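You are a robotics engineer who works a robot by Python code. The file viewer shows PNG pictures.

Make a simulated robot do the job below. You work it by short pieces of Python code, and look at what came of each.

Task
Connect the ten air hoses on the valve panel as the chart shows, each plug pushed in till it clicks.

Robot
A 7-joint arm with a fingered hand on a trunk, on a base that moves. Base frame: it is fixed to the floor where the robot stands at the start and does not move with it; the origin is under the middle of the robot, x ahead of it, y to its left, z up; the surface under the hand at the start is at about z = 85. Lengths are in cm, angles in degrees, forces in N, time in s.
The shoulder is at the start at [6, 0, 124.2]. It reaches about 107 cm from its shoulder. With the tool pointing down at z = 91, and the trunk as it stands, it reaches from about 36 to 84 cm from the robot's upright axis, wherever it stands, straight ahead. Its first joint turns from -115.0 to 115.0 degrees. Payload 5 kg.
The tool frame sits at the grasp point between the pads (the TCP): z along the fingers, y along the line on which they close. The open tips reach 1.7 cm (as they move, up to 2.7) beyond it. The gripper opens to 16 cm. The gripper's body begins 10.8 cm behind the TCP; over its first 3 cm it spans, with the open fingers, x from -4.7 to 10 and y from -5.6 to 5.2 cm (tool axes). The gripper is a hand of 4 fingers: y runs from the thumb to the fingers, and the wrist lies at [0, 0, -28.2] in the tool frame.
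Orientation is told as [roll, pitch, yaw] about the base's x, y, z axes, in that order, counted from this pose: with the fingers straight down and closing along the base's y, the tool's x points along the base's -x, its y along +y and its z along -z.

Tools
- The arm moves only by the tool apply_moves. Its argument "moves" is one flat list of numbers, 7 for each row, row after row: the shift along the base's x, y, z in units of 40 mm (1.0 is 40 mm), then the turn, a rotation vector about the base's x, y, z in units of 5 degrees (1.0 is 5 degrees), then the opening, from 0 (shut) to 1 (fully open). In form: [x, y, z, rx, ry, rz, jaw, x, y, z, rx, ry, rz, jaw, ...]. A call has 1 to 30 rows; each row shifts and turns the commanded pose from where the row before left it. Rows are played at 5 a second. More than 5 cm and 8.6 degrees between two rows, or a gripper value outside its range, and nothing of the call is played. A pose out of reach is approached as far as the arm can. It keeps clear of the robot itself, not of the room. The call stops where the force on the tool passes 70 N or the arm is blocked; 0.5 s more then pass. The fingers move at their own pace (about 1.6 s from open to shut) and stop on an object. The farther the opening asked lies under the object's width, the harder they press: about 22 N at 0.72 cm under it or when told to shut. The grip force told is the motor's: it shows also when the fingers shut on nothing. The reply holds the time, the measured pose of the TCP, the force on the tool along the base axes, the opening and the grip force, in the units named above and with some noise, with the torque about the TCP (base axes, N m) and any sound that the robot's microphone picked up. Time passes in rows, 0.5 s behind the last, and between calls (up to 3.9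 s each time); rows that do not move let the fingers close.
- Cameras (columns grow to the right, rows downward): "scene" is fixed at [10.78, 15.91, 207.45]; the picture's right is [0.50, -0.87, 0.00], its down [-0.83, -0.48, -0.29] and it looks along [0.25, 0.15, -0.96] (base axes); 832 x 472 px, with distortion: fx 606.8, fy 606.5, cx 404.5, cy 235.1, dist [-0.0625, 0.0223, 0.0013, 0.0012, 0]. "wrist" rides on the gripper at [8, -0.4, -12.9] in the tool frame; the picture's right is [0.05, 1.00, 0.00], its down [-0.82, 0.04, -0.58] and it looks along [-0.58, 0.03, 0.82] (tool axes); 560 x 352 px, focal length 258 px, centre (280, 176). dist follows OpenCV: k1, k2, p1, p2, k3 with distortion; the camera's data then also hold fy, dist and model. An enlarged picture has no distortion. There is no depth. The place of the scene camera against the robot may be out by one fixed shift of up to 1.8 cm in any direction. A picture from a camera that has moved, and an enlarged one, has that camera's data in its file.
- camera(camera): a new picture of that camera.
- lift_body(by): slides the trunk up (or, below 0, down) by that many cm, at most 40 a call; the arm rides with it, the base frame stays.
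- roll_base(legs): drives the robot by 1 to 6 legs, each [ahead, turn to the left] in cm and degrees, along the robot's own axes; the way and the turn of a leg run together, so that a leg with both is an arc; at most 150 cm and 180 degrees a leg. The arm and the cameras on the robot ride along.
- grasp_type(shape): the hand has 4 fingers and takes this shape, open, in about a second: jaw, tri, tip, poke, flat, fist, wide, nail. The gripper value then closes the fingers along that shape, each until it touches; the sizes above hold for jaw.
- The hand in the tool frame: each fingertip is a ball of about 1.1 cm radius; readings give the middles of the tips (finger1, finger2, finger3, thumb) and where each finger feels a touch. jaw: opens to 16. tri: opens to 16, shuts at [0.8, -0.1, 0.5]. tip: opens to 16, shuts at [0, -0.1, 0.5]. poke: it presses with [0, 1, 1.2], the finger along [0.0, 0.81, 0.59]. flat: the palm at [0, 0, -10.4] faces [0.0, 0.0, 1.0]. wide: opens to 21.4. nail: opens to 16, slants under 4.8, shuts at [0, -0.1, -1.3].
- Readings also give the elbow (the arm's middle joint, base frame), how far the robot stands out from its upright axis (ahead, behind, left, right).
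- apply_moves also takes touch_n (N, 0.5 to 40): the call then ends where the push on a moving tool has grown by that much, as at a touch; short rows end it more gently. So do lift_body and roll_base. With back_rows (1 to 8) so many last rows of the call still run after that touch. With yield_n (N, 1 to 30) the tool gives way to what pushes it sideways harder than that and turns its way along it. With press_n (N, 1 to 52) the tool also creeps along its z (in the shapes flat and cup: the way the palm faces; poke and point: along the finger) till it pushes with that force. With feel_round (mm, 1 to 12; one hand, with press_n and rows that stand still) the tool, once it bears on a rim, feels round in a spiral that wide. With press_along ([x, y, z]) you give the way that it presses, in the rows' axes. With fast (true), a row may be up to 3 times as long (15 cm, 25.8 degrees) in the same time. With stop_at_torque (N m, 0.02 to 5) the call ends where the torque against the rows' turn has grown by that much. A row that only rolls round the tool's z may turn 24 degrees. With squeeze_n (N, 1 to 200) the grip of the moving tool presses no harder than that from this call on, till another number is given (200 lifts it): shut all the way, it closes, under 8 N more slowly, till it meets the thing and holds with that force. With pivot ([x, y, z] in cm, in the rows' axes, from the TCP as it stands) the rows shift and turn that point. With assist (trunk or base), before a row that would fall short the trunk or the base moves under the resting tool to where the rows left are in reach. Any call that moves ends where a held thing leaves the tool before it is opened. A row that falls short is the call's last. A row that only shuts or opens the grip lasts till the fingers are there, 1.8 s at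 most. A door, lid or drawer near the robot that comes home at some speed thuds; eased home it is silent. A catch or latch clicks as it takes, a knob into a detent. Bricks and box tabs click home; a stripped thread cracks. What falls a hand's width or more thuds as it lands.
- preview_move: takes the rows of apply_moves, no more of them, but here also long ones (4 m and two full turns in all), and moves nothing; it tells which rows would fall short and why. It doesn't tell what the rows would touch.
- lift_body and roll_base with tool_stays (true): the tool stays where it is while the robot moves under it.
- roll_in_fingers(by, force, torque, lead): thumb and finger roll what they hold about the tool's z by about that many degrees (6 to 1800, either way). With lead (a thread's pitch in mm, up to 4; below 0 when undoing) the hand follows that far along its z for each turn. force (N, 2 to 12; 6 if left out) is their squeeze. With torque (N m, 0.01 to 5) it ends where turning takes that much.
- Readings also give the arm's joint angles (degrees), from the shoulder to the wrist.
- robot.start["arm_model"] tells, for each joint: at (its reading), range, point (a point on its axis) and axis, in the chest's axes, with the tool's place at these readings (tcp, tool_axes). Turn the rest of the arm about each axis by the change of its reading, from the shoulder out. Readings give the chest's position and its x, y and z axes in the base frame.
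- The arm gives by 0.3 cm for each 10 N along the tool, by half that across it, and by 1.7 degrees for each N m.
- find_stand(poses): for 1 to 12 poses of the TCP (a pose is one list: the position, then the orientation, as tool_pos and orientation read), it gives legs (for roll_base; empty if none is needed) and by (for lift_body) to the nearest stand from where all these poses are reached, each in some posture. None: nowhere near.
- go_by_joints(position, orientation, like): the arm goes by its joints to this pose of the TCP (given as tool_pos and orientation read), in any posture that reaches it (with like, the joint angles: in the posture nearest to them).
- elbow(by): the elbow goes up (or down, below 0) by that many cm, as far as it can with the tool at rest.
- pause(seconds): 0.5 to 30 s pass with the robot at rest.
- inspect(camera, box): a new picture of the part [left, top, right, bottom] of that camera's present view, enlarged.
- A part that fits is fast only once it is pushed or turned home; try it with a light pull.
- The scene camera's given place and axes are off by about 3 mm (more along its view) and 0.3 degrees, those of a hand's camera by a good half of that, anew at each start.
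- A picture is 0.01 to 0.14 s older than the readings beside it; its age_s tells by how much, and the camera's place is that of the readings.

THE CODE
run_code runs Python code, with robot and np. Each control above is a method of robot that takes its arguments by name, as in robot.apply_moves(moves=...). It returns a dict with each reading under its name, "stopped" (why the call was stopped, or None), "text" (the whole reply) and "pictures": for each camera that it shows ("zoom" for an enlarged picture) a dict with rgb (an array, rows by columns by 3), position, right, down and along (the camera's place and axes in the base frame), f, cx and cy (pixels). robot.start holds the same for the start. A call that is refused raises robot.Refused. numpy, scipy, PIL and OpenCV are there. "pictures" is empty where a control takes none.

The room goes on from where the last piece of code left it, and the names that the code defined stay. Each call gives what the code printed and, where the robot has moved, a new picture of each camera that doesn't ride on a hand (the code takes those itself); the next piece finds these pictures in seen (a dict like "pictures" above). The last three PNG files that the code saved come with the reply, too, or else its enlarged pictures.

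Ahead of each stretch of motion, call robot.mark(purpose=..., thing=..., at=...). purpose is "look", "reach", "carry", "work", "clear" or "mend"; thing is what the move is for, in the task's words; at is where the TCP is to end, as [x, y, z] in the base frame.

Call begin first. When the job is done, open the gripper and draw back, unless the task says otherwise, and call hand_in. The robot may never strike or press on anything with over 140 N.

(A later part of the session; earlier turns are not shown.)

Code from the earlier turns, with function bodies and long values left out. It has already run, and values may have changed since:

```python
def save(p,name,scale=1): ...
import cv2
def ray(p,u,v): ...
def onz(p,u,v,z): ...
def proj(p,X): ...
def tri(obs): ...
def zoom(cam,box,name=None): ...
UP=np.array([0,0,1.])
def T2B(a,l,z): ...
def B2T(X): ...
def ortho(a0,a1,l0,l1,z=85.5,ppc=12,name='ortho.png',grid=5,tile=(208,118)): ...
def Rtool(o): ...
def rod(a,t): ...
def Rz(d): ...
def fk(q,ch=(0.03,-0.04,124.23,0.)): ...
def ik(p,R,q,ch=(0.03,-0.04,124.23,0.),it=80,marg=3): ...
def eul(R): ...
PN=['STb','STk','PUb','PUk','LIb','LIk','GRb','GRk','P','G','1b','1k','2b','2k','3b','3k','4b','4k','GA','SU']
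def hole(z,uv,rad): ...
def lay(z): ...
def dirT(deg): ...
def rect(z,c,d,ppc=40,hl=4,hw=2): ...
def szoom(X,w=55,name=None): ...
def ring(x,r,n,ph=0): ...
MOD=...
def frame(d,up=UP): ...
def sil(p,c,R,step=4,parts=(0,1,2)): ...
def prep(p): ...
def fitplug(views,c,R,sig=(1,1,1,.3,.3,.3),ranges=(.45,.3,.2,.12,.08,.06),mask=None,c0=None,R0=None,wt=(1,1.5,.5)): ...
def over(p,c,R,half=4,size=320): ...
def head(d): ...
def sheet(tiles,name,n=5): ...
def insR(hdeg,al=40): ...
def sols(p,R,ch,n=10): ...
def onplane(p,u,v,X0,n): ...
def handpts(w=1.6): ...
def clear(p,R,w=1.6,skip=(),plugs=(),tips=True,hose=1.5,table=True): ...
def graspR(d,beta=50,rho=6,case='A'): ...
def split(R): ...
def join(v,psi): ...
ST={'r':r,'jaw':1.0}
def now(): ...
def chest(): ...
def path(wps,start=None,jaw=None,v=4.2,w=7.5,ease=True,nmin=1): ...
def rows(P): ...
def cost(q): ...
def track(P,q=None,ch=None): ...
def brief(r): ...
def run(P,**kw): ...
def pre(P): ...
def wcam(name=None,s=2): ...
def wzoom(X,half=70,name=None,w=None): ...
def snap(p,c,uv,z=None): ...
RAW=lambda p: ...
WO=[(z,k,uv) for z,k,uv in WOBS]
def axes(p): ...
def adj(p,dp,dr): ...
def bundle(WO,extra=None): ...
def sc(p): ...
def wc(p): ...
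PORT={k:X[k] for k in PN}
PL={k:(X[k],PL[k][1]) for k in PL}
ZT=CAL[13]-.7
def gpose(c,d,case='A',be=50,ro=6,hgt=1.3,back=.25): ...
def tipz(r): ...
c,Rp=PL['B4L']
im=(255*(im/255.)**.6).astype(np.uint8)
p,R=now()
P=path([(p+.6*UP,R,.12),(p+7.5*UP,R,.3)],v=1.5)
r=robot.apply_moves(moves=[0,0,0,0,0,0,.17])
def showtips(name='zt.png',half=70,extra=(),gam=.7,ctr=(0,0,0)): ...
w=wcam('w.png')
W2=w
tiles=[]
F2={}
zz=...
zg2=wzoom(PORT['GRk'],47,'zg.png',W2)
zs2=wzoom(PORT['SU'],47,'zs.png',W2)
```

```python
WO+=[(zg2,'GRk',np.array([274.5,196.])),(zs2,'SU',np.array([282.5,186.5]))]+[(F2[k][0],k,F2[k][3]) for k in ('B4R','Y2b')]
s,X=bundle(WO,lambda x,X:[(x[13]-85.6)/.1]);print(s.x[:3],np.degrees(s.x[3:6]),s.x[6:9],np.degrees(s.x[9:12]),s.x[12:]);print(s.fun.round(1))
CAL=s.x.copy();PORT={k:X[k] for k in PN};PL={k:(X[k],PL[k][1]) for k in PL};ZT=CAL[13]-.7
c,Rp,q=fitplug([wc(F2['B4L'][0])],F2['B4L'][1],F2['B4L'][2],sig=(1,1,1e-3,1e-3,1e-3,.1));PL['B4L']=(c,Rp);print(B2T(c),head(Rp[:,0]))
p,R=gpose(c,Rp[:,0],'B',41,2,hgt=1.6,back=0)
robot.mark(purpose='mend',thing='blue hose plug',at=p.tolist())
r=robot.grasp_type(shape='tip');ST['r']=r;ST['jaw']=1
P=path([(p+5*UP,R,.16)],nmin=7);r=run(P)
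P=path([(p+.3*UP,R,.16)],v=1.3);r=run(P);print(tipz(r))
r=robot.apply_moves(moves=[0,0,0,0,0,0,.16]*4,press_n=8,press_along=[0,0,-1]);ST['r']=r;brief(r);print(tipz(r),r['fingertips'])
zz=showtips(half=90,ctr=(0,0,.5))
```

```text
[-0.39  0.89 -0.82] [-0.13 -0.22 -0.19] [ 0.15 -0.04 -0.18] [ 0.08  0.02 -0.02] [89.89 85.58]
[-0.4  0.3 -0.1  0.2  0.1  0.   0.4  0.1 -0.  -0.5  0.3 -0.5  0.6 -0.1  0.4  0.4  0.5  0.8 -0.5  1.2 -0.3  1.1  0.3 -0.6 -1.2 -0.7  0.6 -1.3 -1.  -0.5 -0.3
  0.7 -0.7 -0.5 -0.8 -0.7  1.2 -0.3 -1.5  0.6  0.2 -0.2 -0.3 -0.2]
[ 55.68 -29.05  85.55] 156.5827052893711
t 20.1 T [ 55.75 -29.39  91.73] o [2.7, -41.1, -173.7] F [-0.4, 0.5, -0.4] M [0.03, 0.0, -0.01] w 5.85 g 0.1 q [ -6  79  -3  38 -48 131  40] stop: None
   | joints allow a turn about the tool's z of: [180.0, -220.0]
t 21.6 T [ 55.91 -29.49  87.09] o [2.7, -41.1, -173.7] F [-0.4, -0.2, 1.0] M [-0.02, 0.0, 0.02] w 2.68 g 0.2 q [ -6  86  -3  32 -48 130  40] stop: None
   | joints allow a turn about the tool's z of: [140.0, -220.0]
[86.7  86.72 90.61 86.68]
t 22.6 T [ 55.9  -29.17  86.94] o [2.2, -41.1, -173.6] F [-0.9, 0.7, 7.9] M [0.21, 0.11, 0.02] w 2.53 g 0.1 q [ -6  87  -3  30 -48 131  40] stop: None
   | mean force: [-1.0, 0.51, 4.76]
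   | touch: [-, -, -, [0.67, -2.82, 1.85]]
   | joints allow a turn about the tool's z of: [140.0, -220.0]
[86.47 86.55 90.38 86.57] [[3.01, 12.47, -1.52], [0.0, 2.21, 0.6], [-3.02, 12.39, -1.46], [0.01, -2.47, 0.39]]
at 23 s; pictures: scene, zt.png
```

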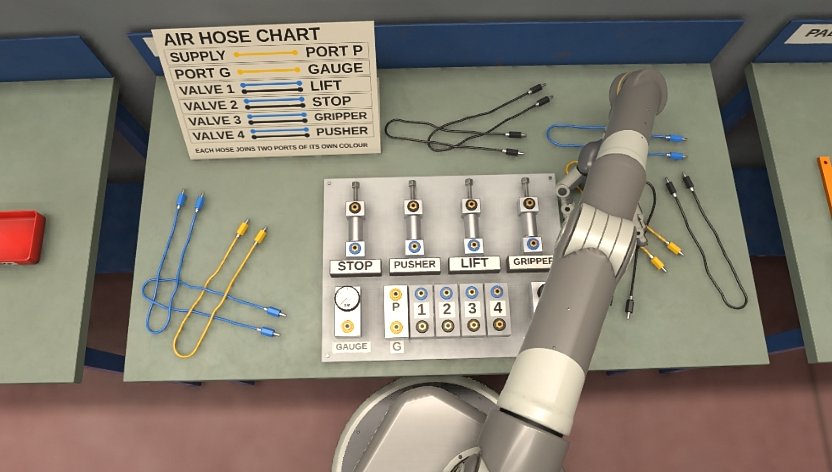

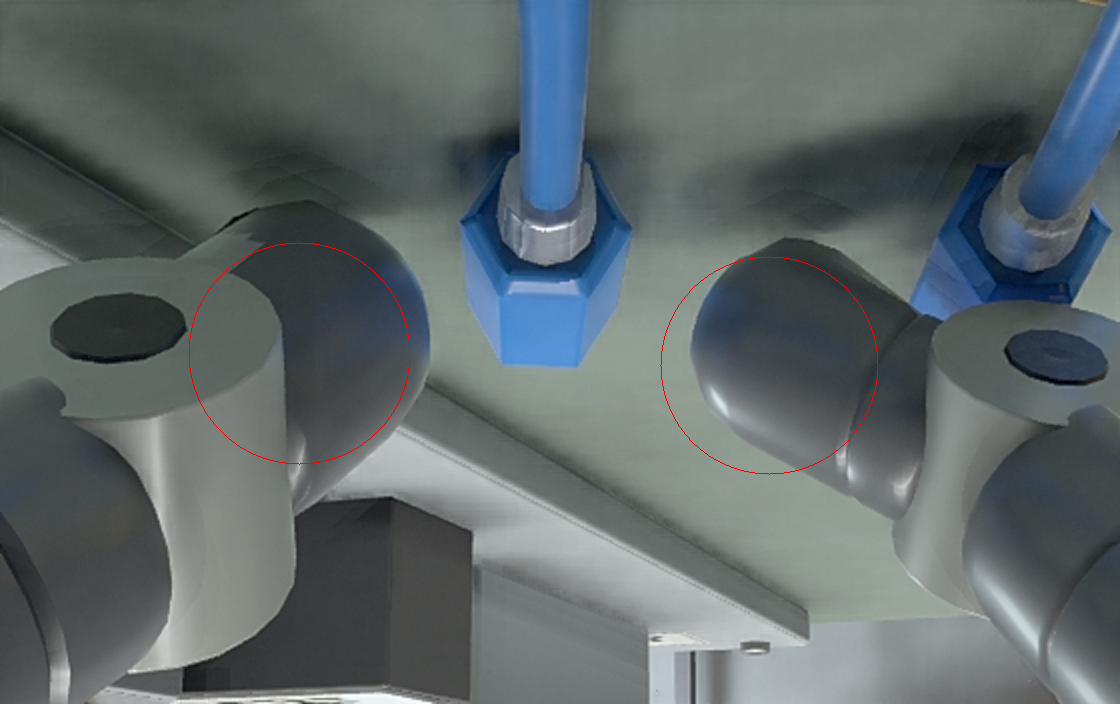

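```python
r=robot.apply_moves(moves=[0,0,0,0,0,0,.03]*3,press_n=6,press_along=[0,0,-1],squeeze_n=5);ST['r']=r;ST['jaw']=.03;brief(r);print(tipz(r),r['fingertips'])
zz=showtips(half=60,ctr=(0,0,.5))
```

```text
t 24.9 T [ 55.92 -29.56  86.97] o [3.8, -40.9, -174.6] F [0.8, 0.0, 7.2] M [-0.38, -0.18, -0.05] w 1.16 g 4.6 q [ -7  86  -4  31 -48 130  41] stop: None
   | mean force: [0.78, -1.14, 6.09]
   | touch: [[3.58, 11.1, 0.27], [0.2, 0.36, 0.8], -, [0.53, -1.37, 1.42]]
   | joints allow a turn about the tool's z of: [140.0, -220.0]
[85.84 86.66 89.27 86.68] [[3.05, 11.13, -0.41], [-0.02, 1.27, 0.51], [-3.0, 9.98, 0.22], [0.03, -1.53, 0.26]]
at 25 s; pictures: scene, zt.png
```

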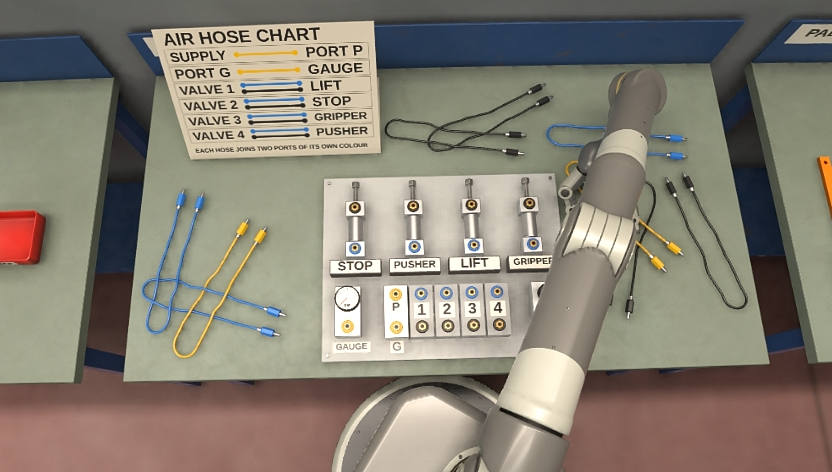

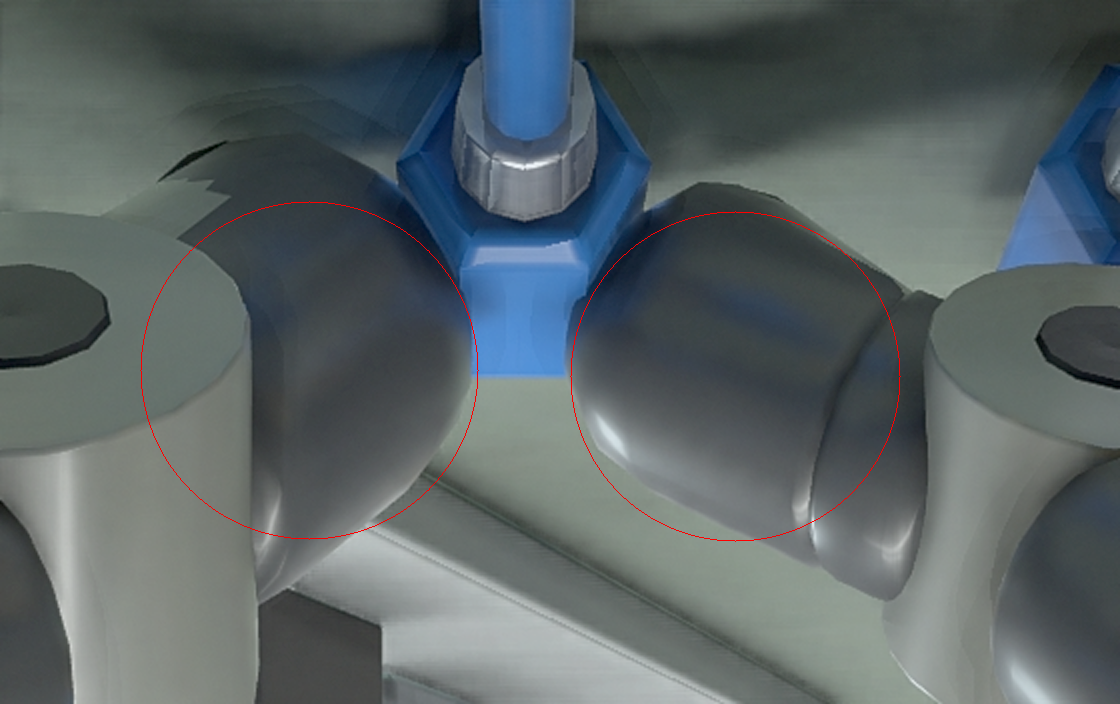

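```python
p,R=now();robot.mark(purpose='carry',thing='blue hose plug',at=(p+3*UP).tolist())
r=robot.apply_moves(moves=[0,0,.4/4,0,0,0,.03,0,0,.6/4,0,0,0,.03]+[0,0,.8/4,0,0,0,.03]*3);ST['r']=r;brief(r);print(tipz(r),r['fingertips'])
zz=showtips(half=60,ctr=(0,0,.5));w=wcam('w.png')
```

```text
t 26.3 T [ 55.86 -29.38  88.21] o [2.8, -41.2, -173.9] F [-0.6, -0.4, -0.2] M [0.01, -0.01, -0.04] w 0.51 g 0.1 q [ -7  84  -4  33 -47 130  40] stop: stopped in row 5: the held thing left the tool; the commanded pose is now the measured one
   | joints allow a turn about the tool's z of: [170.0, -220.0]
   | stopped in row 5: the held thing left the tool; the commanded pose is now the measured one
[87.63 87.91 91.76 87.82] [[3.02, 12.3, -1.28], [-0.04, 1.2, 0.49], [-3.02, 12.5, -1.46], [-0.03, -1.56, 0.47]]
at 26 s; pictures: scene, zt.png, w.png
```

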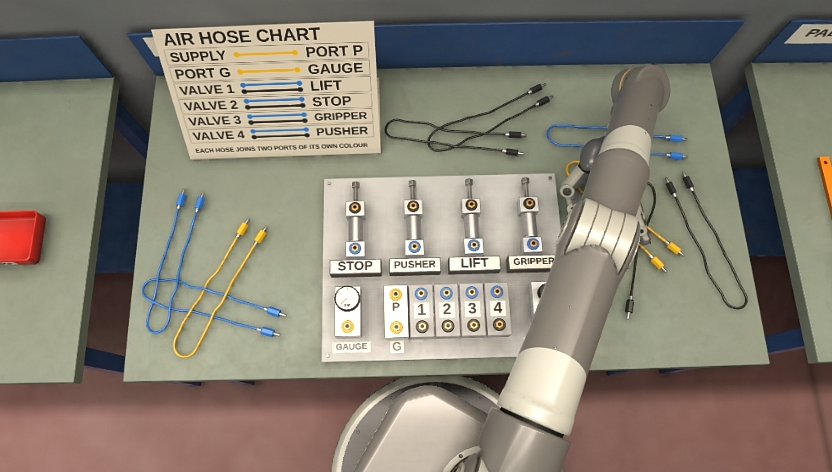

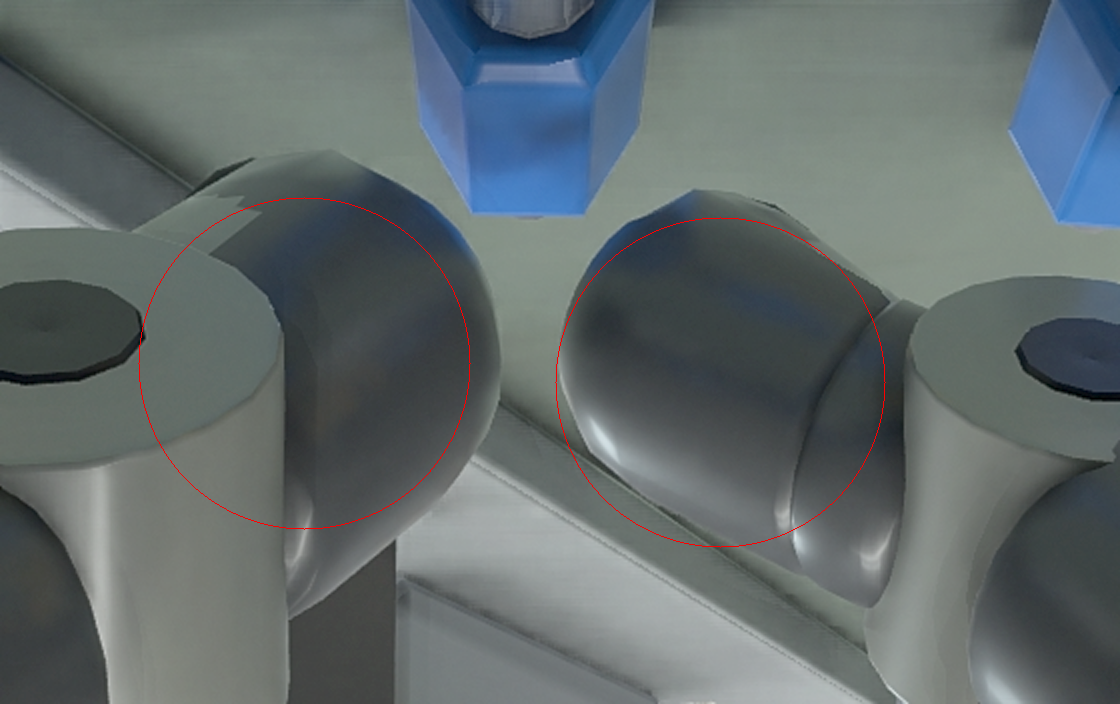

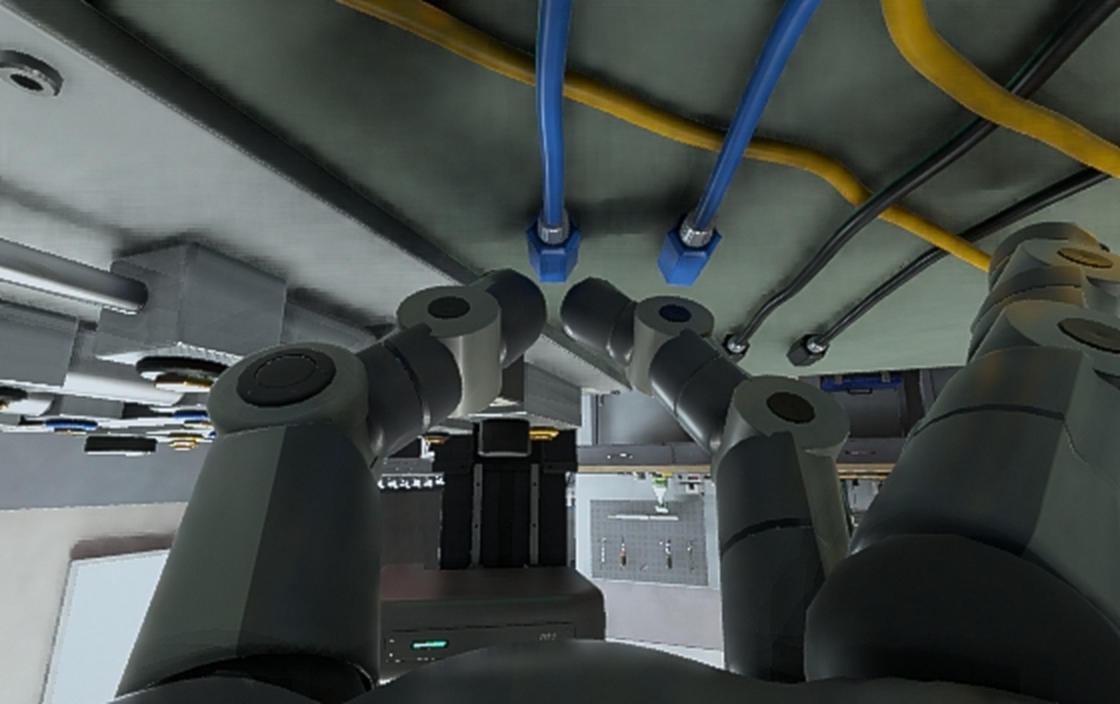

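```python
def refit(c,Rp,half=50,name=None,sig=(1,1,1e-3,1e-3,1e-3,.1)):
    zz=wc(wzoom(c,half));c2,R2,q=fitplug([zz],c,Rp,sig=sig)
    print('refit',B2T(c2),'moved',Rp.T@(c2-c),round(head(R2[:,0]),1),round(q,2))
    if name: save(over(zz,c2,R2,2.5,400),name)
    return c2,R2
c,Rp=refit(*PL['B4L'],half=60,name='t.png');PL['B4L']=(c,Rp)
p,R=gpose(c,Rp[:,0],'B',40,-0.5,hgt=1.6,back=0)
robot.mark(purpose='mend',thing='blue hose plug',at=p.tolist())
P=path([(p+1*UP,R,.145),(p+.1*UP,R,.145)],v=.35);r=run(P);print(tipz(r))
r=robot.apply_moves(moves=[0,0,0,0,0,0,.145]*4,press_n=9,press_along=[0,0,-1]);ST['r']=r;brief(r);print(tipz(r),r['fingertips'])
r=robot.apply_moves(moves=[0,0,0,0,0,0,0]*3,press_n=9,press_along=[0,0,-1],squeeze_n=8);ST['r']=r;ST['jaw']=0;brief(r);print(tipz(r),r['fingertips'])
zz=showtips(half=60,ctr=(0,0,.5))
```

```text
refit [ 55.59 -29.19  85.55] moved [ 0.03  0.17 -0.  ] 157.8 0.82
t 27.5 T [ 55.73 -29.46  86.93] o [-0.6, -39.8, -170.6] F [0.2, 0.7, 1.4] M [-0.04, -0.07, 0.01] w 2.21 g 0.1 q [ -5  84  -2  36 -44 125  42] stop: None
   | touch: [-, [0.63, 3.66, 0.32], -, -]
   | joints allow a turn about the tool's z of: [180.0, -220.0]
[85.94 86.59 89.88 86.65]
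t 28.8 T [ 55.78 -29.43  86.86] o [-0.6, -39.8, -170.6] F [-2.1, 0.7, 9.9] M [-0.06, 0.03, 0.04] w 2.41 g 0.0 q [ -6  84  -2  35 -45 125  41] stop: None
   | mean force: [-1.53, 1.17, 7.17]
   | touch: [[3.67, 12.55, -0.68], [0.62, 3.93, 0.07], -, [0.7, -2.79, 1.92]]
   | joints allow a turn about the tool's z of: [140.0, -220.0]
[86.06 86.38 89.81 86.58] [[3.0, 12.51, -1.59], [0.08, 2.15, 0.53], [-3.02, 12.5, -1.46], [-0.03, -2.47, 0.42]]
t 30.5 T [ 55.82 -29.7   86.87] o [0.2, -39.5, -171.2] F [0.5, -0.8, 7.9] M [-0.43, -0.17, 0.0] w 0.68 g 8.2 q [ -6  84  -2  35 -45 125  42] stop: None
   | mean force: [-0.1, 0.48, 8.55]
   | touch: [[3.61, 12.0, -0.37], [0.32, 0.26, 0.89], -, [0.44, -1.36, 1.18]]
   | joints allow a turn about the tool's z of: [180.0, -220.0]
[85.77 86.52 89.13 86.47] [[2.98, 12.03, -0.99], [-0.04, 0.98, 0.49], [-3.05, 11.12, -0.37], [0.06, -1.74, 0.46]]
at 30 s; pictures: scene, t.png, zt.png
```

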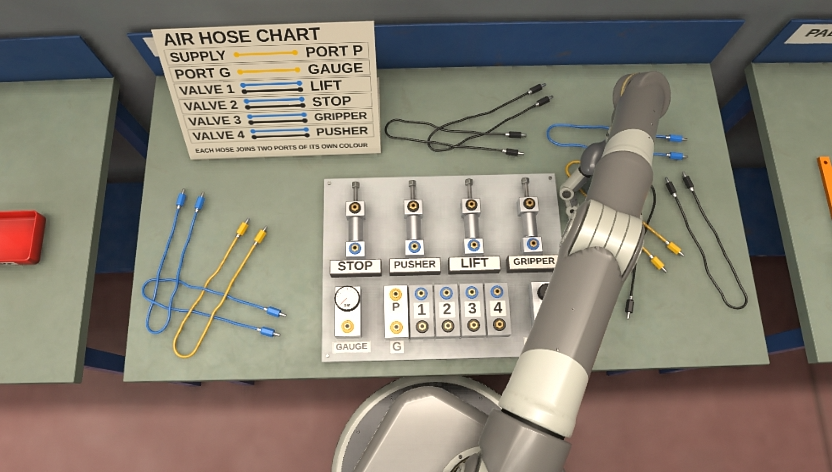

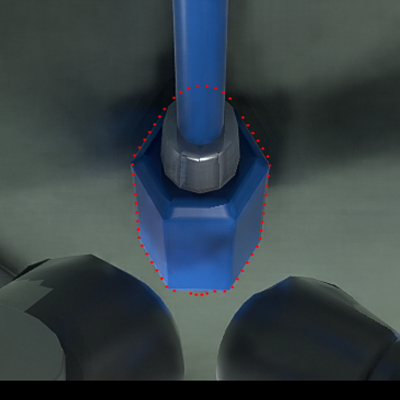

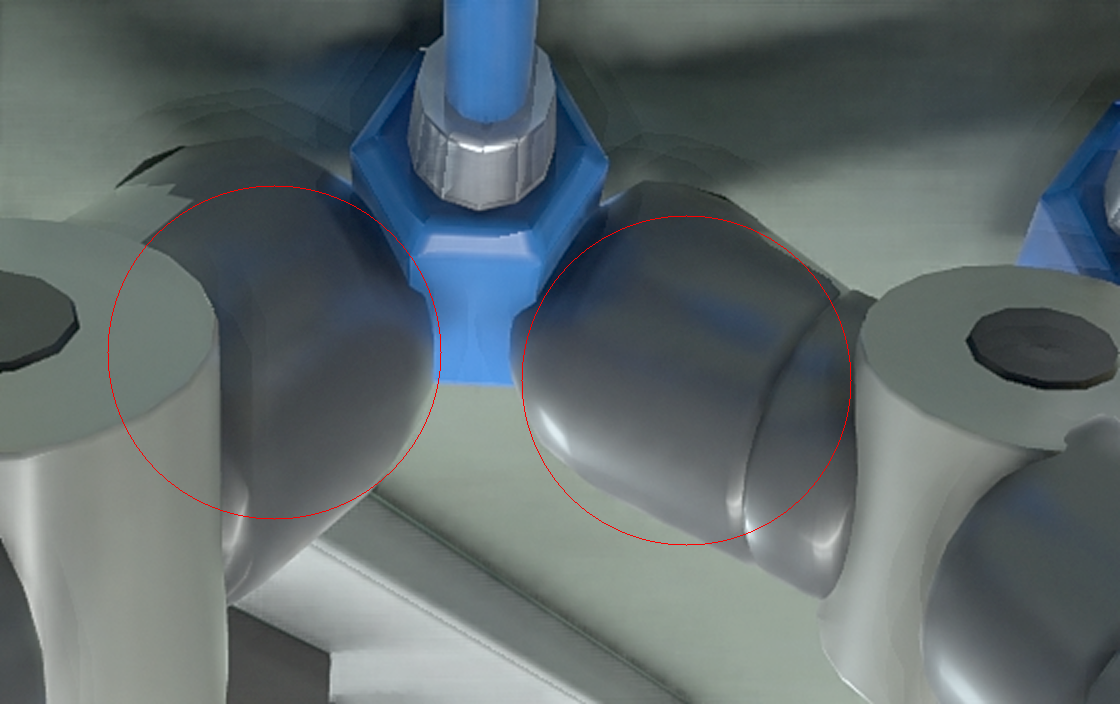

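```python
p,R=now();robot.mark(purpose='carry',thing='blue hose plug',at=(p+1.6*UP).tolist())
r=robot.apply_moves(moves=[0,0,.4/4,0,0,0,0]*5);ST['r']=r;brief(r);print(tipz(r),r['fingertips'])
zz=showtips(half=70,ctr=(0.3,0,.8))
```

```text
t 32.0 T [ 55.68 -29.51  88.54] o [-0.4, -39.8, -170.6] F [-0.2, 0.4, -0.1] M [-0.02, 0.0, -0.01] w 0.68 g 3.8 q [ -6  81  -2  38 -44 125  42] stop: None
   | touch: [-, [0.3, 0.22, 0.96], -, [0.33, -0.81, 0.78]]
   | joints allow a turn about the tool's z of: [180.0, -220.0]
[86.57 88.18 90.38 88.23] [[2.98, 10.35, 0.01], [-0.04, 0.98, 0.49], [-3.0, 10.43, 0.03], [0.0, -1.72, 0.42]]
at 32 s; pictures: scene, zt.png
```

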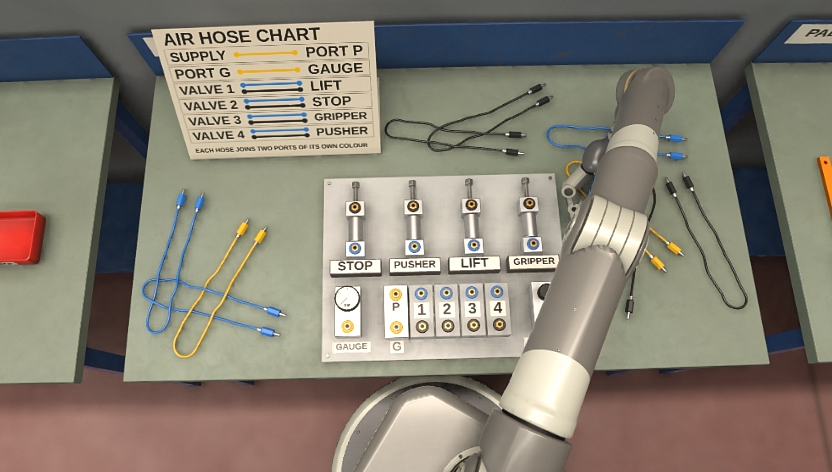

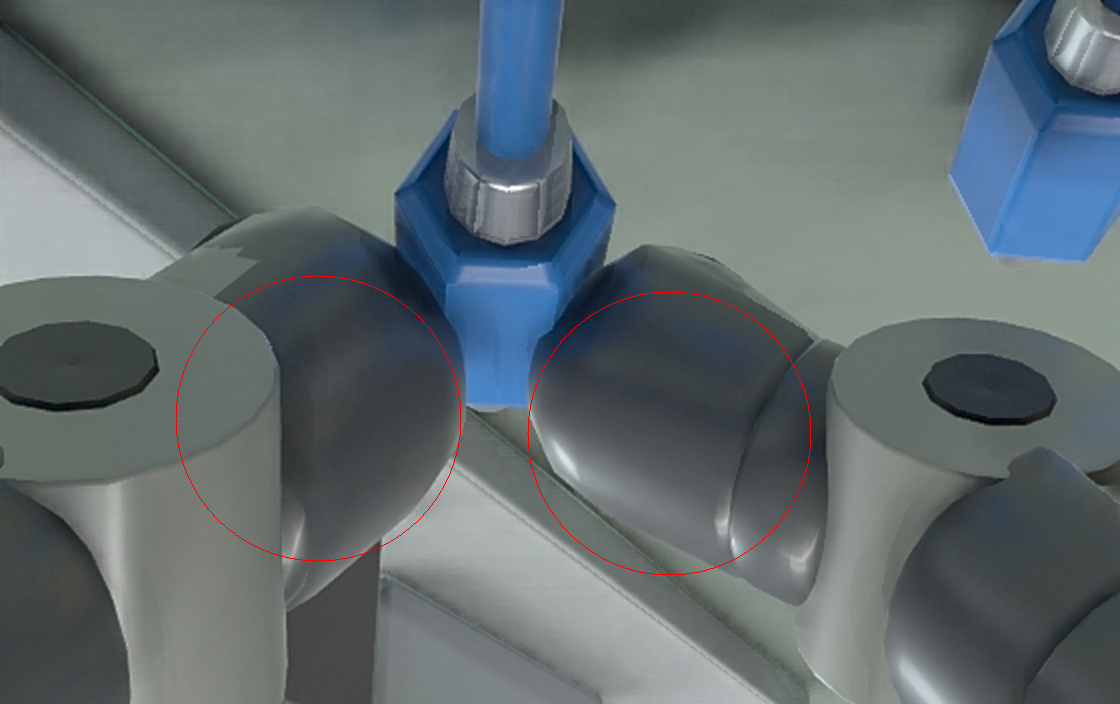

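```python
def handmask(p_,R_,tips):
    B=[(p_+R_@np.array(tips[1]),1.2),(p_+R_@np.array(tips[3]),1.4),(p_+R_@(np.array(tips[1])+[0,0,.4]),1.0),(p_+R_@(np.array(tips[3])+[0,0,.4]),1.2)]
    H=handpts(1.0);B+=[(p_+R_@h[:3],h[3]) for h in H if h[2]<-1 and np.linalg.norm(h[:3]-[8.6,-.4,-13.8])>5]
    def m(pic,X,I):
        o=np.array(pic['position']);D=X-o;L=np.linalg.norm(D,axis=1);D=D/L[:,None];ok=np.ones(len(X),bool)
        for c,rr in B:
            t=np.minimum(D@(c-o),L);ok&=np.linalg.norm(o+D*t[:,None]-c,axis=1)>rr
        return ok&~((I==2)&(np.arange(len(I))<0))
    return m
def inhand(ct,Rt,scene=False,name='t.png',sig=(.3,.3,.3,.15,.15,.1),half=47,ranges=(.3,.2,.12,.08,.06)):
    p,R=now();c=p+R@ct;views=[wc(wzoom(c,half))]
    if scene: views.append(szoom(c,55))
    c2,R2,q=fitplug(views,c,R@Rt,sig=sig,mask=handmask(p,R,ST['r']['fingertips']),ranges=ranges)
    ct2,Rt2=R.T@(c2-p),R.T@R2;d=Rt2[:,0]
    print('in hand c',ct2,'d',d,'alpha',round(np.degrees(np.arctan2(d[0],d[2])),1),'side',round(np.degrees(np.arcsin(d[1])),1),'tip',ct2+2.62*d,'q',round(q,2))
    if name: sheet([(255*(over(v,c2,R2,2.8,500)/255.)**.75).astype(np.uint8) for v in views],name)
    return ct2,Rt2
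p,R=now();c,Rp=PL['B4L'];c=c+UP*(88.54-86.87)
ct,Rt=inhand(R.T@(c-p),R.T@Rp)
def inspose(port,ct,Rt,hdeg,gap=0):
    """tool pose that stands the plug upright, its tip gap above the port, the wrist toward hdeg"""
    d=Rt[:,0];ht=-(UP-d*(UP@d));ht/=np.linalg.norm(ht)
    h=dirT(hdeg);R=np.c_[-UP,h,np.cross(-UP,h)]@np.c_[d,ht,np.cross(d,ht)].T
    return PORT[port]+gap*UP-R@(ct+2.62*d),R
for hd in range(-180,180,15):
    pi,Ri=inspose('GRb',ct,Rt,hd,-1.3);P=path([(p+6*UP,R,0),(pi+5*UP,Ri,0)]);Q,e,mg=track(P)
    print(hd,len(P),round(e,1),mg.min().round(),Q[-1].round(),clear(pi,Ri,1,skip=['GRb'])[:2])
```

```text
in hand c [ 0.92 -0.39  1.34] d [-0.79 -0.02  0.61] alpha -52.4 side -1.4 tip [-1.16 -0.46  2.94] q 0.81
-180 17 1.7 1.0 [ 66.  63.  56. 146.   7. -36.  28.] [(0.6, 'box16', [0, -2, 1]), (0.9, 'box15', [0, -2, 1])]
-165 17 0.0 5.0 [ 79.  77.  65. 142.  37. -22. -31.] [(0.6, 'box16', [0, -2, 1]), (0.8, 'box15', [0, -2, 1])]
-150 18 0.0 14.0 [ 57.  50.  42. 133.  74.  25. -86.] [(0.6, 'box16', [0, -2, 1]), (0.7, 'box15', [0, -2, 1])]
-135 19 0.0 24.0 [ 38.  45.  23. 123.  50.  48. -78.] [(0.6, 'box16', [0, -2, 1]), (0.7, 'box15', [0, -2, 1])]
-120 20 0.0 35.0 [ 31.  47.  18. 112.  31.  62. -76.] [(0.6, 'box16', [0, -2, 1]), (0.7, 'box15', [0, -2, 1])]
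-105 21 0.0 36.0 [ 22.  51.  12. 101.  18.  77. -81.] [(0.6, 'box16', [0, -2, 1]), (0.7, 'box15', [0, -2, 1])]
-90 22 0.0 36.0 [ 17.  55.  10.  90.   4.  90. -86.] [(0.6, 'box16', [0, -2, 1]), (0.8, 'box15', [0, -2, 1])]
-75 24 0.0 36.0 [ 14.  60.  13.  80. -11. 101. -92.] [(0.6, 'box16', [0, -2, 1]), (0.8, 'box17', [-3, 12, -1])]
-60 25 0.0 36.0 [  10.   64.   16.   70.  -26.  113. -101.] [(0.6, 'box16', [0, -2, 1]), (1.2, 'box15', [0, -2, 1])]
-45 26 0.0 35.0 [   5.   68.   17.   63.  -41.  124. -112.] [(0.6, 'box16', [0, -2, 1]), (1.5, 'box15', [0, -2, 1])]
-30 27 0.0 32.0 [  -0.   70.   19.   59.  -55.  132. -125.] [(0.4, 'box13', [-3, 12, -1]), (0.6, 'box16', [0, -2, 1])]
-15 27 0.0 4.0 [-41.  86. -64.  58. -24. 160. 167.] [(-0.4, 'LIk', [-3, 12, -1]), (-0.2, 'box13', [-3, 12, -1])]
0 26 0.0 5.0 [-48.  86. -66.  61. -18. 146. 167.] [(-0.2, 'box13', [-3, 12, -1]), (0.6, 'box16', [0, -2, 1])]
15 25 0.0 3.0 [-55.  85. -66.  67. -13. 130. 169.] [(-0.3, 'LIb', [-3, 12, -1]), (-0.2, 'box13', [-3, 12, -1])]
30 23 0.0 3.0 [-64.  84. -67.  76.  -7. 113. 169.] [(-0.2, 'box12', [-3, 12, -1]), (-0.0, 'LIb', [-3, 11, -3])]
45 22 0.0 2.0 [-73.  82. -67.  86.  -2.  96. 169.] [(0.2, 'box12', [-3, 12, -1]), (0.6, 'box16', [0, -2, 1])]
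60 21 0.0 2.0 [-82.  80. -66.  96.   2.  78. 169.] [(-0.2, 'box1', [-3, 12, -1]), (0.3, '4b', [-3, 12, -1])]
75 20 0.0 2.0 [-89.  77. -65. 107.   6.  59. 169.] [(-0.5, '4b', [-3, 12, -2]), (-0.2, 'box1', [-3, 12, -1])]
90 19 0.0 3.0 [-95.  73. -63. 118.   9.  39. 169.] [(0.4, 'box1', [-3, 12, -2]), (0.6, 'box16', [0, -2, 1])]
105 18 0.0 3.0 [-99.  69. -61. 129.  12.  18. 169.] [(-0.2, 'box2', [-3, 12, -1]), (0.6, 'box16', [0, -2, 1])]
120 17 0.0 3.0 [-99.  65. -59. 139.  14.  -6. 169.] [(-0.3, 'box5', [-3, 10, -4]), (-0.2, 'box2', [-3, 12, -1])]
135 17 0.4 1.0 [-87.  54. -50. 146.  32. -33. 147.] [(-0.7, 'box5', [-3, 10, -4]), (0.6, 'box2', [-3, 12, -2])]
150 16 3.2 1.0 [-38.  36. -10. 146.  44. -56. 107.] [(0.1, 'box5', [-3, 9, -6]), (0.6, 'box16', [0, -2, 1])]
165 16 4.0 1.0 [ 27.  40.  32. 146.  12. -51.  76.] [(0.6, 'box16', [0, -2, 1]), (0.8, 'box15', [0, 2, 1])]
at 32 s; pictures: t.png
```

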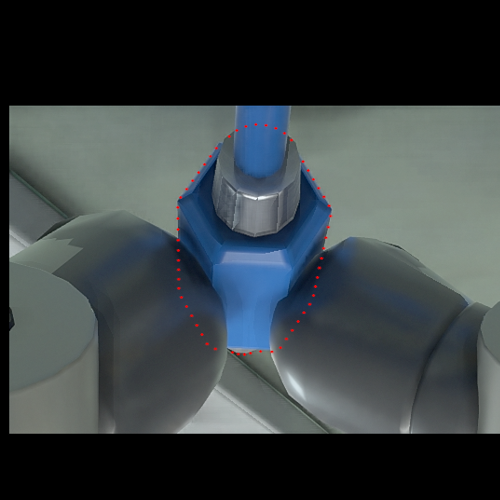

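```python
def handpts(w=1.6,tuck=False):
    P=[]
    def seg(a,b,r0,r1,n=4):
        for t in np.linspace(0,1,n): P.append([*(np.array(a)*(1-t)+np.array(b)*t),r0*(1-t)+r1*t])
    for x in (3,-3):
        for a,b,c in [((12.35,-1.4),(10.5,-3.9),(7.9,-7.2))]+([((10,.2),(9,-2.9),(7.1,-6.6))] if w<1.5 else []):
            seg((x,*a),(x,*b),1.05,1.25);seg((x,*b),(x,*c),1.25,1.45);seg((x,*c),(x,2.8,-11),1.45,1.45,5)
    y=w/2+1.15
    for s in (1,-1):
        o=-.25;k=1.0 if s>0 else 1.15
        seg((0,o+s*y,.5),(0,o+s*(y+2.1),-1.8),1.1*k,1.2*k);seg((0,o+s*(y+2.1),-1.8),(0,s*(y*.5+4.6),-5.5),1.2*k,1.45*k);seg((0,s*(y*.5+4.6),-5.5),(0,s*3,-11),1.45*k,1.6,5)
    for x in (-2.7,0,2.7):
        for y in (-2.8,0,2.8): P.append([x,y,-12.8,2.4])
    seg((0,0,-16),(0,0,-28),5,5);P.append([8.6,-.4,-13.8,2.0]);seg((4,0,-15),(8,0,-14.5),1,1,3)
    return np.array(P)
p,R=now();pi,Ri=inspose('GRb',ct,Rt,-120,1.0)
def mid(Ra,Rb,t,wnd=0):
    va,pa=split(Ra);vb,pb=split(Rb);pb=pa+(pb-pa+180)%360-180+360*wnd;return join(va*(1-t)+vb*t,pa*(1-t)+pb*t)
P=path([(p+5*UP,mid(R,Ri,.1),0),((p+pi)/2*[1,1,0]+97.5*UP,mid(R,Ri,.5),0),(pi+2.5*UP,mid(R,Ri,.97),0),(pi,Ri,0)],v=2.2,w=6.5)
print(len(P),pre(P),sorted([clear(a,b,.6,skip=['GRb'])[0] for a,b,j in P])[:3])
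robot.mark(purpose='carry',thing='blue hose plug to GRIPPER port',at=pi.tolist())
r=run(P);print(r['fingertips']);w=wcam('w.png');zs=szoom(PORT['GRb']+2*UP,70,'zs.png')
```

```text
22 every row is in reach [(0.5, 'table', [3, 10, 0]), (1.3, 'table', [3, 10, 0]), (2.9, 'box16', [0, -2, 0])]
t 32.9 T [ 55.75 -29.6   89.68] o [-2.5, -39.1, -168.3] F [0.8, -0.4, 0.3] M [0.04, -0.03, -0.01] w 0.0 g 1.9 q [ -5  79  -2  40 -44 124  40] stop: stopped in row 3: the held thing left the tool; the commanded pose is now the measured one
   | joints allow a turn about the tool's z of: [180.0, -220.0]
   | stopped in row 3: the held thing left the tool; the commanded pose is now the measured one
[[2.94, 12.32, -1.5], [0.0, 0.82, 0.67], [-3.0, 12.39, -1.45], [0.02, -1.34, 0.42]]
at 33 s; pictures: scene, w.png, zs.png
```

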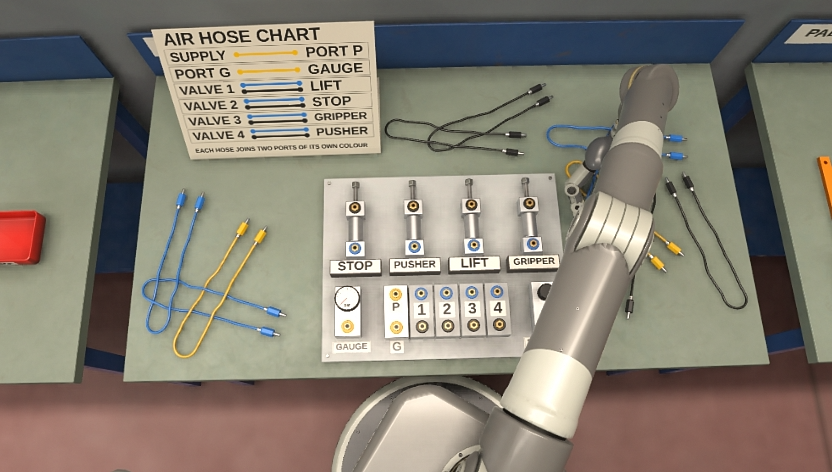

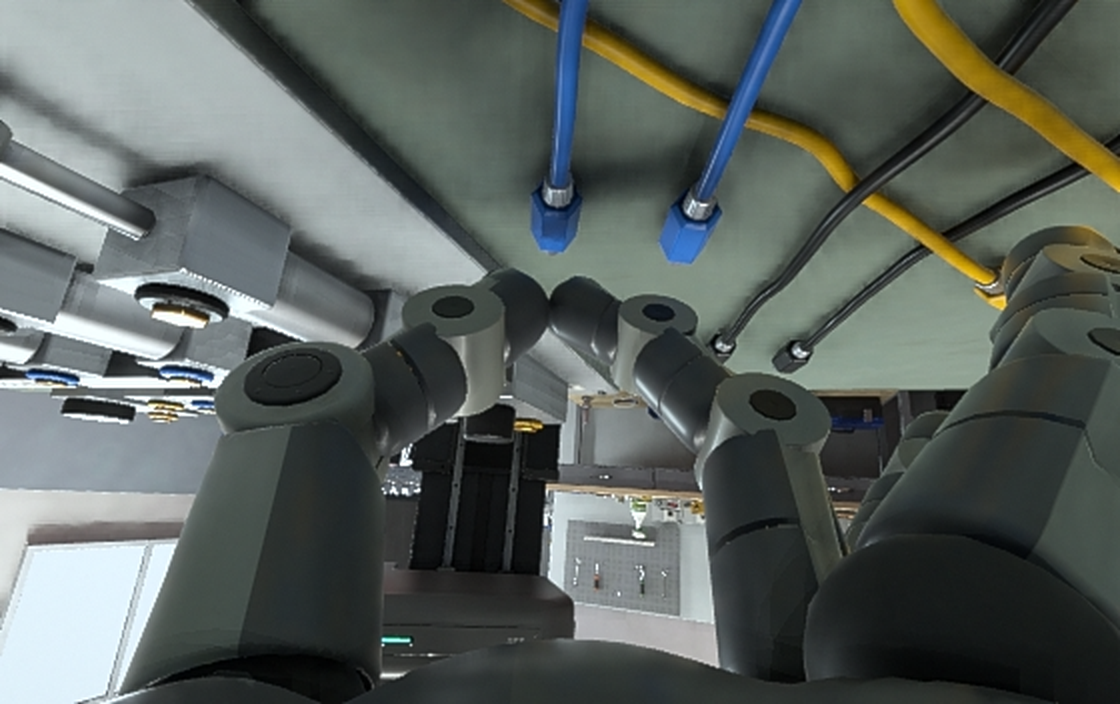

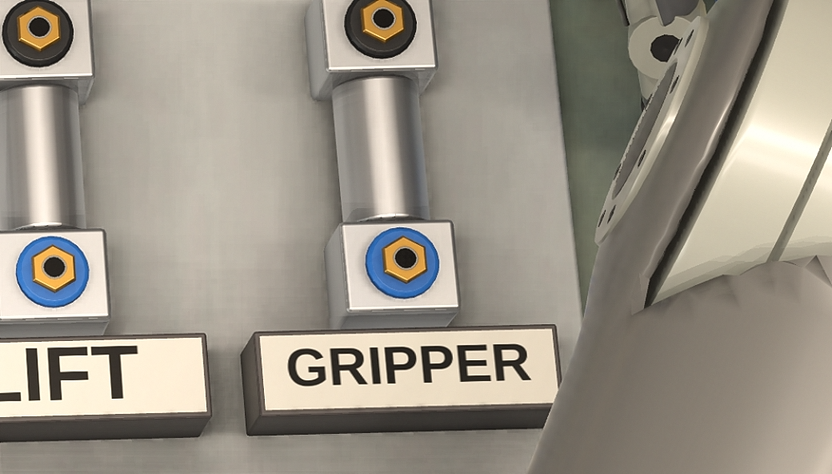

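```python
c,Rp=refit(*PL['B4L'],half=60,name='t.png',sig=(1,1,1e-3,.5,1e-3,.1));PL['B4L']=(c,Rp);print(Rp[2])
print(B2T(refit(*PL['B4R'],half=60)[0]))
```

```text
refit [ 55.02 -29.12  85.55] moved [0.56 0.15 0.  ] 157.3 0.84
[-0.    0.02  1.  ]
refit [ 53.33 -33.32  85.58] moved [0.58 0.35 0.  ] 162.9 0.75
[ 53.33 -33.32  85.58]
at 33 s; pictures: t.png
```

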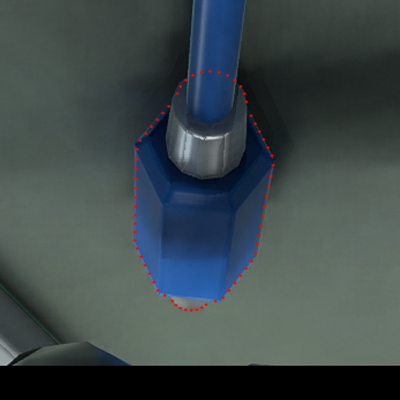

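```python
def portcheck(k,name='zg.png',half=47,extra=()):
    z=wzoom(PORT[k],half);zc=wc(z);im=cv2.resize(z['rgb'],None,fx=2,fy=2,interpolation=cv2.INTER_CUBIC)
    for rad in (.31,.4):
        for t in np.arange(0,6.28,.3): cv2.circle(im,tuple(np.round(2*proj(zc,PORT[k]+rad*np.array([np.cos(t),np.sin(t),0]))+.5).astype(int)),1,(255,0,0),-1)
    for t in range(6): cv2.circle(im,tuple(np.round(2*proj(zc,PORT[k]+.8*dirT(60*t))+.5).astype(int)),2,(0,255,0),-1)
    for X in extra: cv2.circle(im,tuple(np.round(2*proj(zc,X)+.5).astype(int)),3,(0,255,255),-1)
    save(im,name);return z
z=portcheck('GRk');print(z['age_s'],z['position'],now()[0])
for i in range(3): w=wcam();print(w['position'],w['along']*100,w['age_s'])
```

```text
0.087 [77.18  6.39 94.64] [63.02  3.67 89.68]
[77.18  6.39 94.64] [-94.47 -18.94 -26.77] 0.087
[77.18  6.39 94.64] [-94.47 -18.94 -26.77] 0.087
[77.18  6.39 94.64] [-94.47 -18.94 -26.77] 0.087
at 33 s; pictures: zg.png
```

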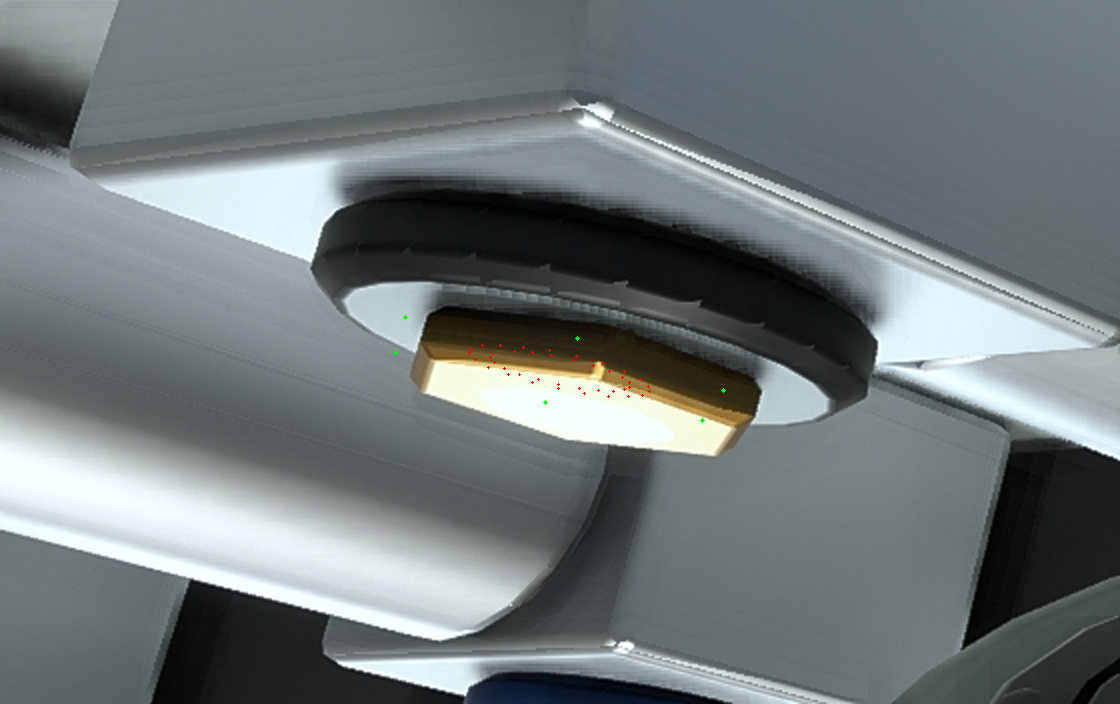

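```python
c=T2B(55.55,-28.98,85.57);Rp=frame(dirT(157));PL['B4L']=(c,Rp)
p,R=gpose(c,Rp[:,0],'B',41,0,hgt=1.6,back=0)
robot.mark(purpose='mend',thing='blue hose plug',at=p.tolist())
P=path([(p+1.4*UP,R,.135),(p+.1*UP,R,.135)],v=.5);r=run(P);print(tipz(r))
r=robot.apply_moves(moves=[0,0,0,0,0,0,.135]*3+[0,0,0,0,0,0,0]*3,press_n=10,press_along=[0,0,-1],squeeze_n=2.5);ST['r']=r;ST['jaw']=0;brief(r);print(tipz(r),r['fingertips'])
z1=wzoom(now()[0]+now()[1]@np.array([.3,0,.8]),47)
r=robot.apply_moves(moves=[0,0,.6/4,0,0,0,0]*3);ST['r']=r;brief(r);print(tipz(r),r['fingertips'])
z2=wzoom(now()[0]+now()[1]@np.array([.3,0,.8]),47)
sheet([z1['rgb'],z2['rgb']],'t.png')
```

```text
t 34.5 T [ 55.62 -29.19  86.85] o [0.0, -40.9, -171.6] F [-0.7, 0.3, 2.0] M [-0.04, -0.03, 0.04] w 2.02 g 0.1 q [ -6  85  -3  34 -45 128  40] stop: None
   | touch: [[3.7, 12.32, -0.52], -, -, [0.83, -2.59, 1.79]]
   | joints allow a turn about the tool's z of: [170.0, -220.0]
[85.93 86.31 90.02 86.54]
t 36.8 T [ 55.87 -29.22  86.9 ] o [0.3, -41.0, -172.0] F [-0.2, 1.0, 9.6] M [-0.22, -0.1, 0.04] w 0.5 g 2.5 q [ -6  86  -4  31 -46 130  39] stop: None
   | mean force: [-0.76, 1.27, 9.04]
   | touch: [[3.55, 12.03, -0.46], [0.25, 0.29, 0.95], -, [0.64, -1.78, 1.65]]
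   | joints allow a turn about the tool's z of: [170.0, -220.0]
[85.8  86.41 89.34 86.52] [[3.05, 12.08, -1.13], [-0.01, 1.13, 0.66], [-2.98, 11.54, -0.58], [-0.02, -1.8, 0.51]]
t 38.4 T [ 55.64 -29.18  88.3 ] o [0.3, -41.1, -172.0] F [-0.2, -0.8, 0.2] M [0.0, 0.03, -0.04] w 0.01 g 2.8 q [ -6  83  -4  35 -45 129  40] stop: stopped in row 3: the held thing left the tool; the commanded pose is now the measured one
   | joints allow a turn about the tool's z of: [180.0, -220.0]
   | stopped in row 3: the held thing left the tool; the commanded pose is now the measured one
[87.46 87.79 91.42 87.98] [[3.11, 12.35, -1.54], [0.04, 0.79, 0.64], [-2.96, 12.45, -1.49], [-0.02, -1.29, 0.44]]
at 38 s; pictures: scene, t.png
```

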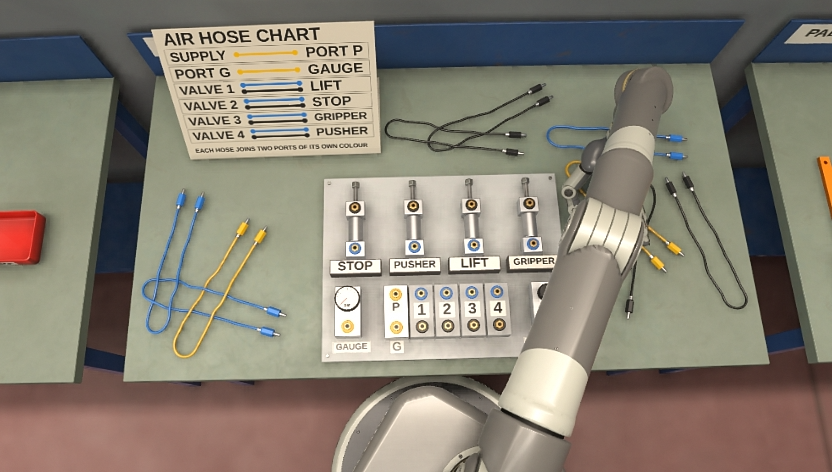

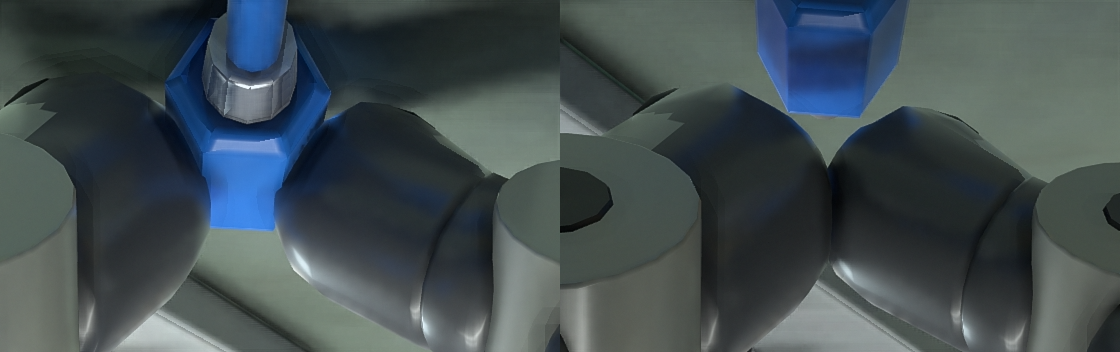

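```python
c=T2B(55.55,-28.98,85.57)
p,R=gpose(c,dirT(157),'B',33,3,hgt=1.75,back=0)
robot.mark(purpose='mend',thing='blue hose plug',at=p.tolist())
P=path([(p+1.0*UP,R,.135),(p,R,.135)],v=.5,w=3);r=run(P);print(tipz(r))
r=robot.apply_moves(moves=[0,0,0,0,0,0,0],squeeze_n=4);ST['r']=r;ST['jaw']=0;brief(r);print(tipz(r),r['fingertips'])
c2=T2B(55.0,-29.5,85.57);p2,R2=gpose(c2,dirT(120),'B',33,3,hgt=1.75,back=0)
P=path([(p2,R2,0)],w=5);r=run(P);print(tipz(r))
w=wcam('w.png')
```

```text
t 39.9 T [ 55.8  -29.45  87.12] o [3.7, -32.9, -173.6] F [0.7, 0.4, 0.0] M [-0.01, 0.05, -0.01] w 2.27 g 0.0 q [ -6  74  -1  53 -36 104  57] stop: None
   | touch: [-, -, -, [0.76, -2.59, 1.83]]
   | joints allow a turn about the tool's z of: [180.0, -240.0]
[87.45 86.71 90.65 86.66]
t 41.2 T [ 55.79 -29.43  87.12] o [3.7, -32.9, -173.6] F [-0.3, -0.2, 0.6] M [0.0, -0.03, 0.0] w 0.56 g 2.5 q [ -6  74  -1  53 -36 104  57] stop: None
   | mean force: [-0.05, -0.06, -0.06]
   | touch: [-, [0.18, 0.61, 0.96], -, [0.25, -0.54, 0.94]]
   | joints allow a turn about the tool's z of: [180.0, -240.0]
[86.91 86.69 90.39 86.73] [[2.99, 11.88, -0.92], [0.03, 1.33, 0.58], [-3.0, 12.03, -1.18], [0.04, -1.38, 0.35]]
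t 43.4 T [ 54.79 -29.96  87.17] o [4.0, -32.9, 149.2] F [0.0, 0.3, 3.3] M [-0.08, 0.0, 0.04] w 0.36 g 4.2 q [  2  71  -2  59 -17  98  82] stop: None
   | touch: [-, [0.23, 0.54, 1.04], -, [0.43, -0.53, 0.9]]
   | joints allow a turn about the tool's z of: [160.0, -270.0]
[86.33 86.77 89.64 86.77]
at 43 s; pictures: scene, w.png
```

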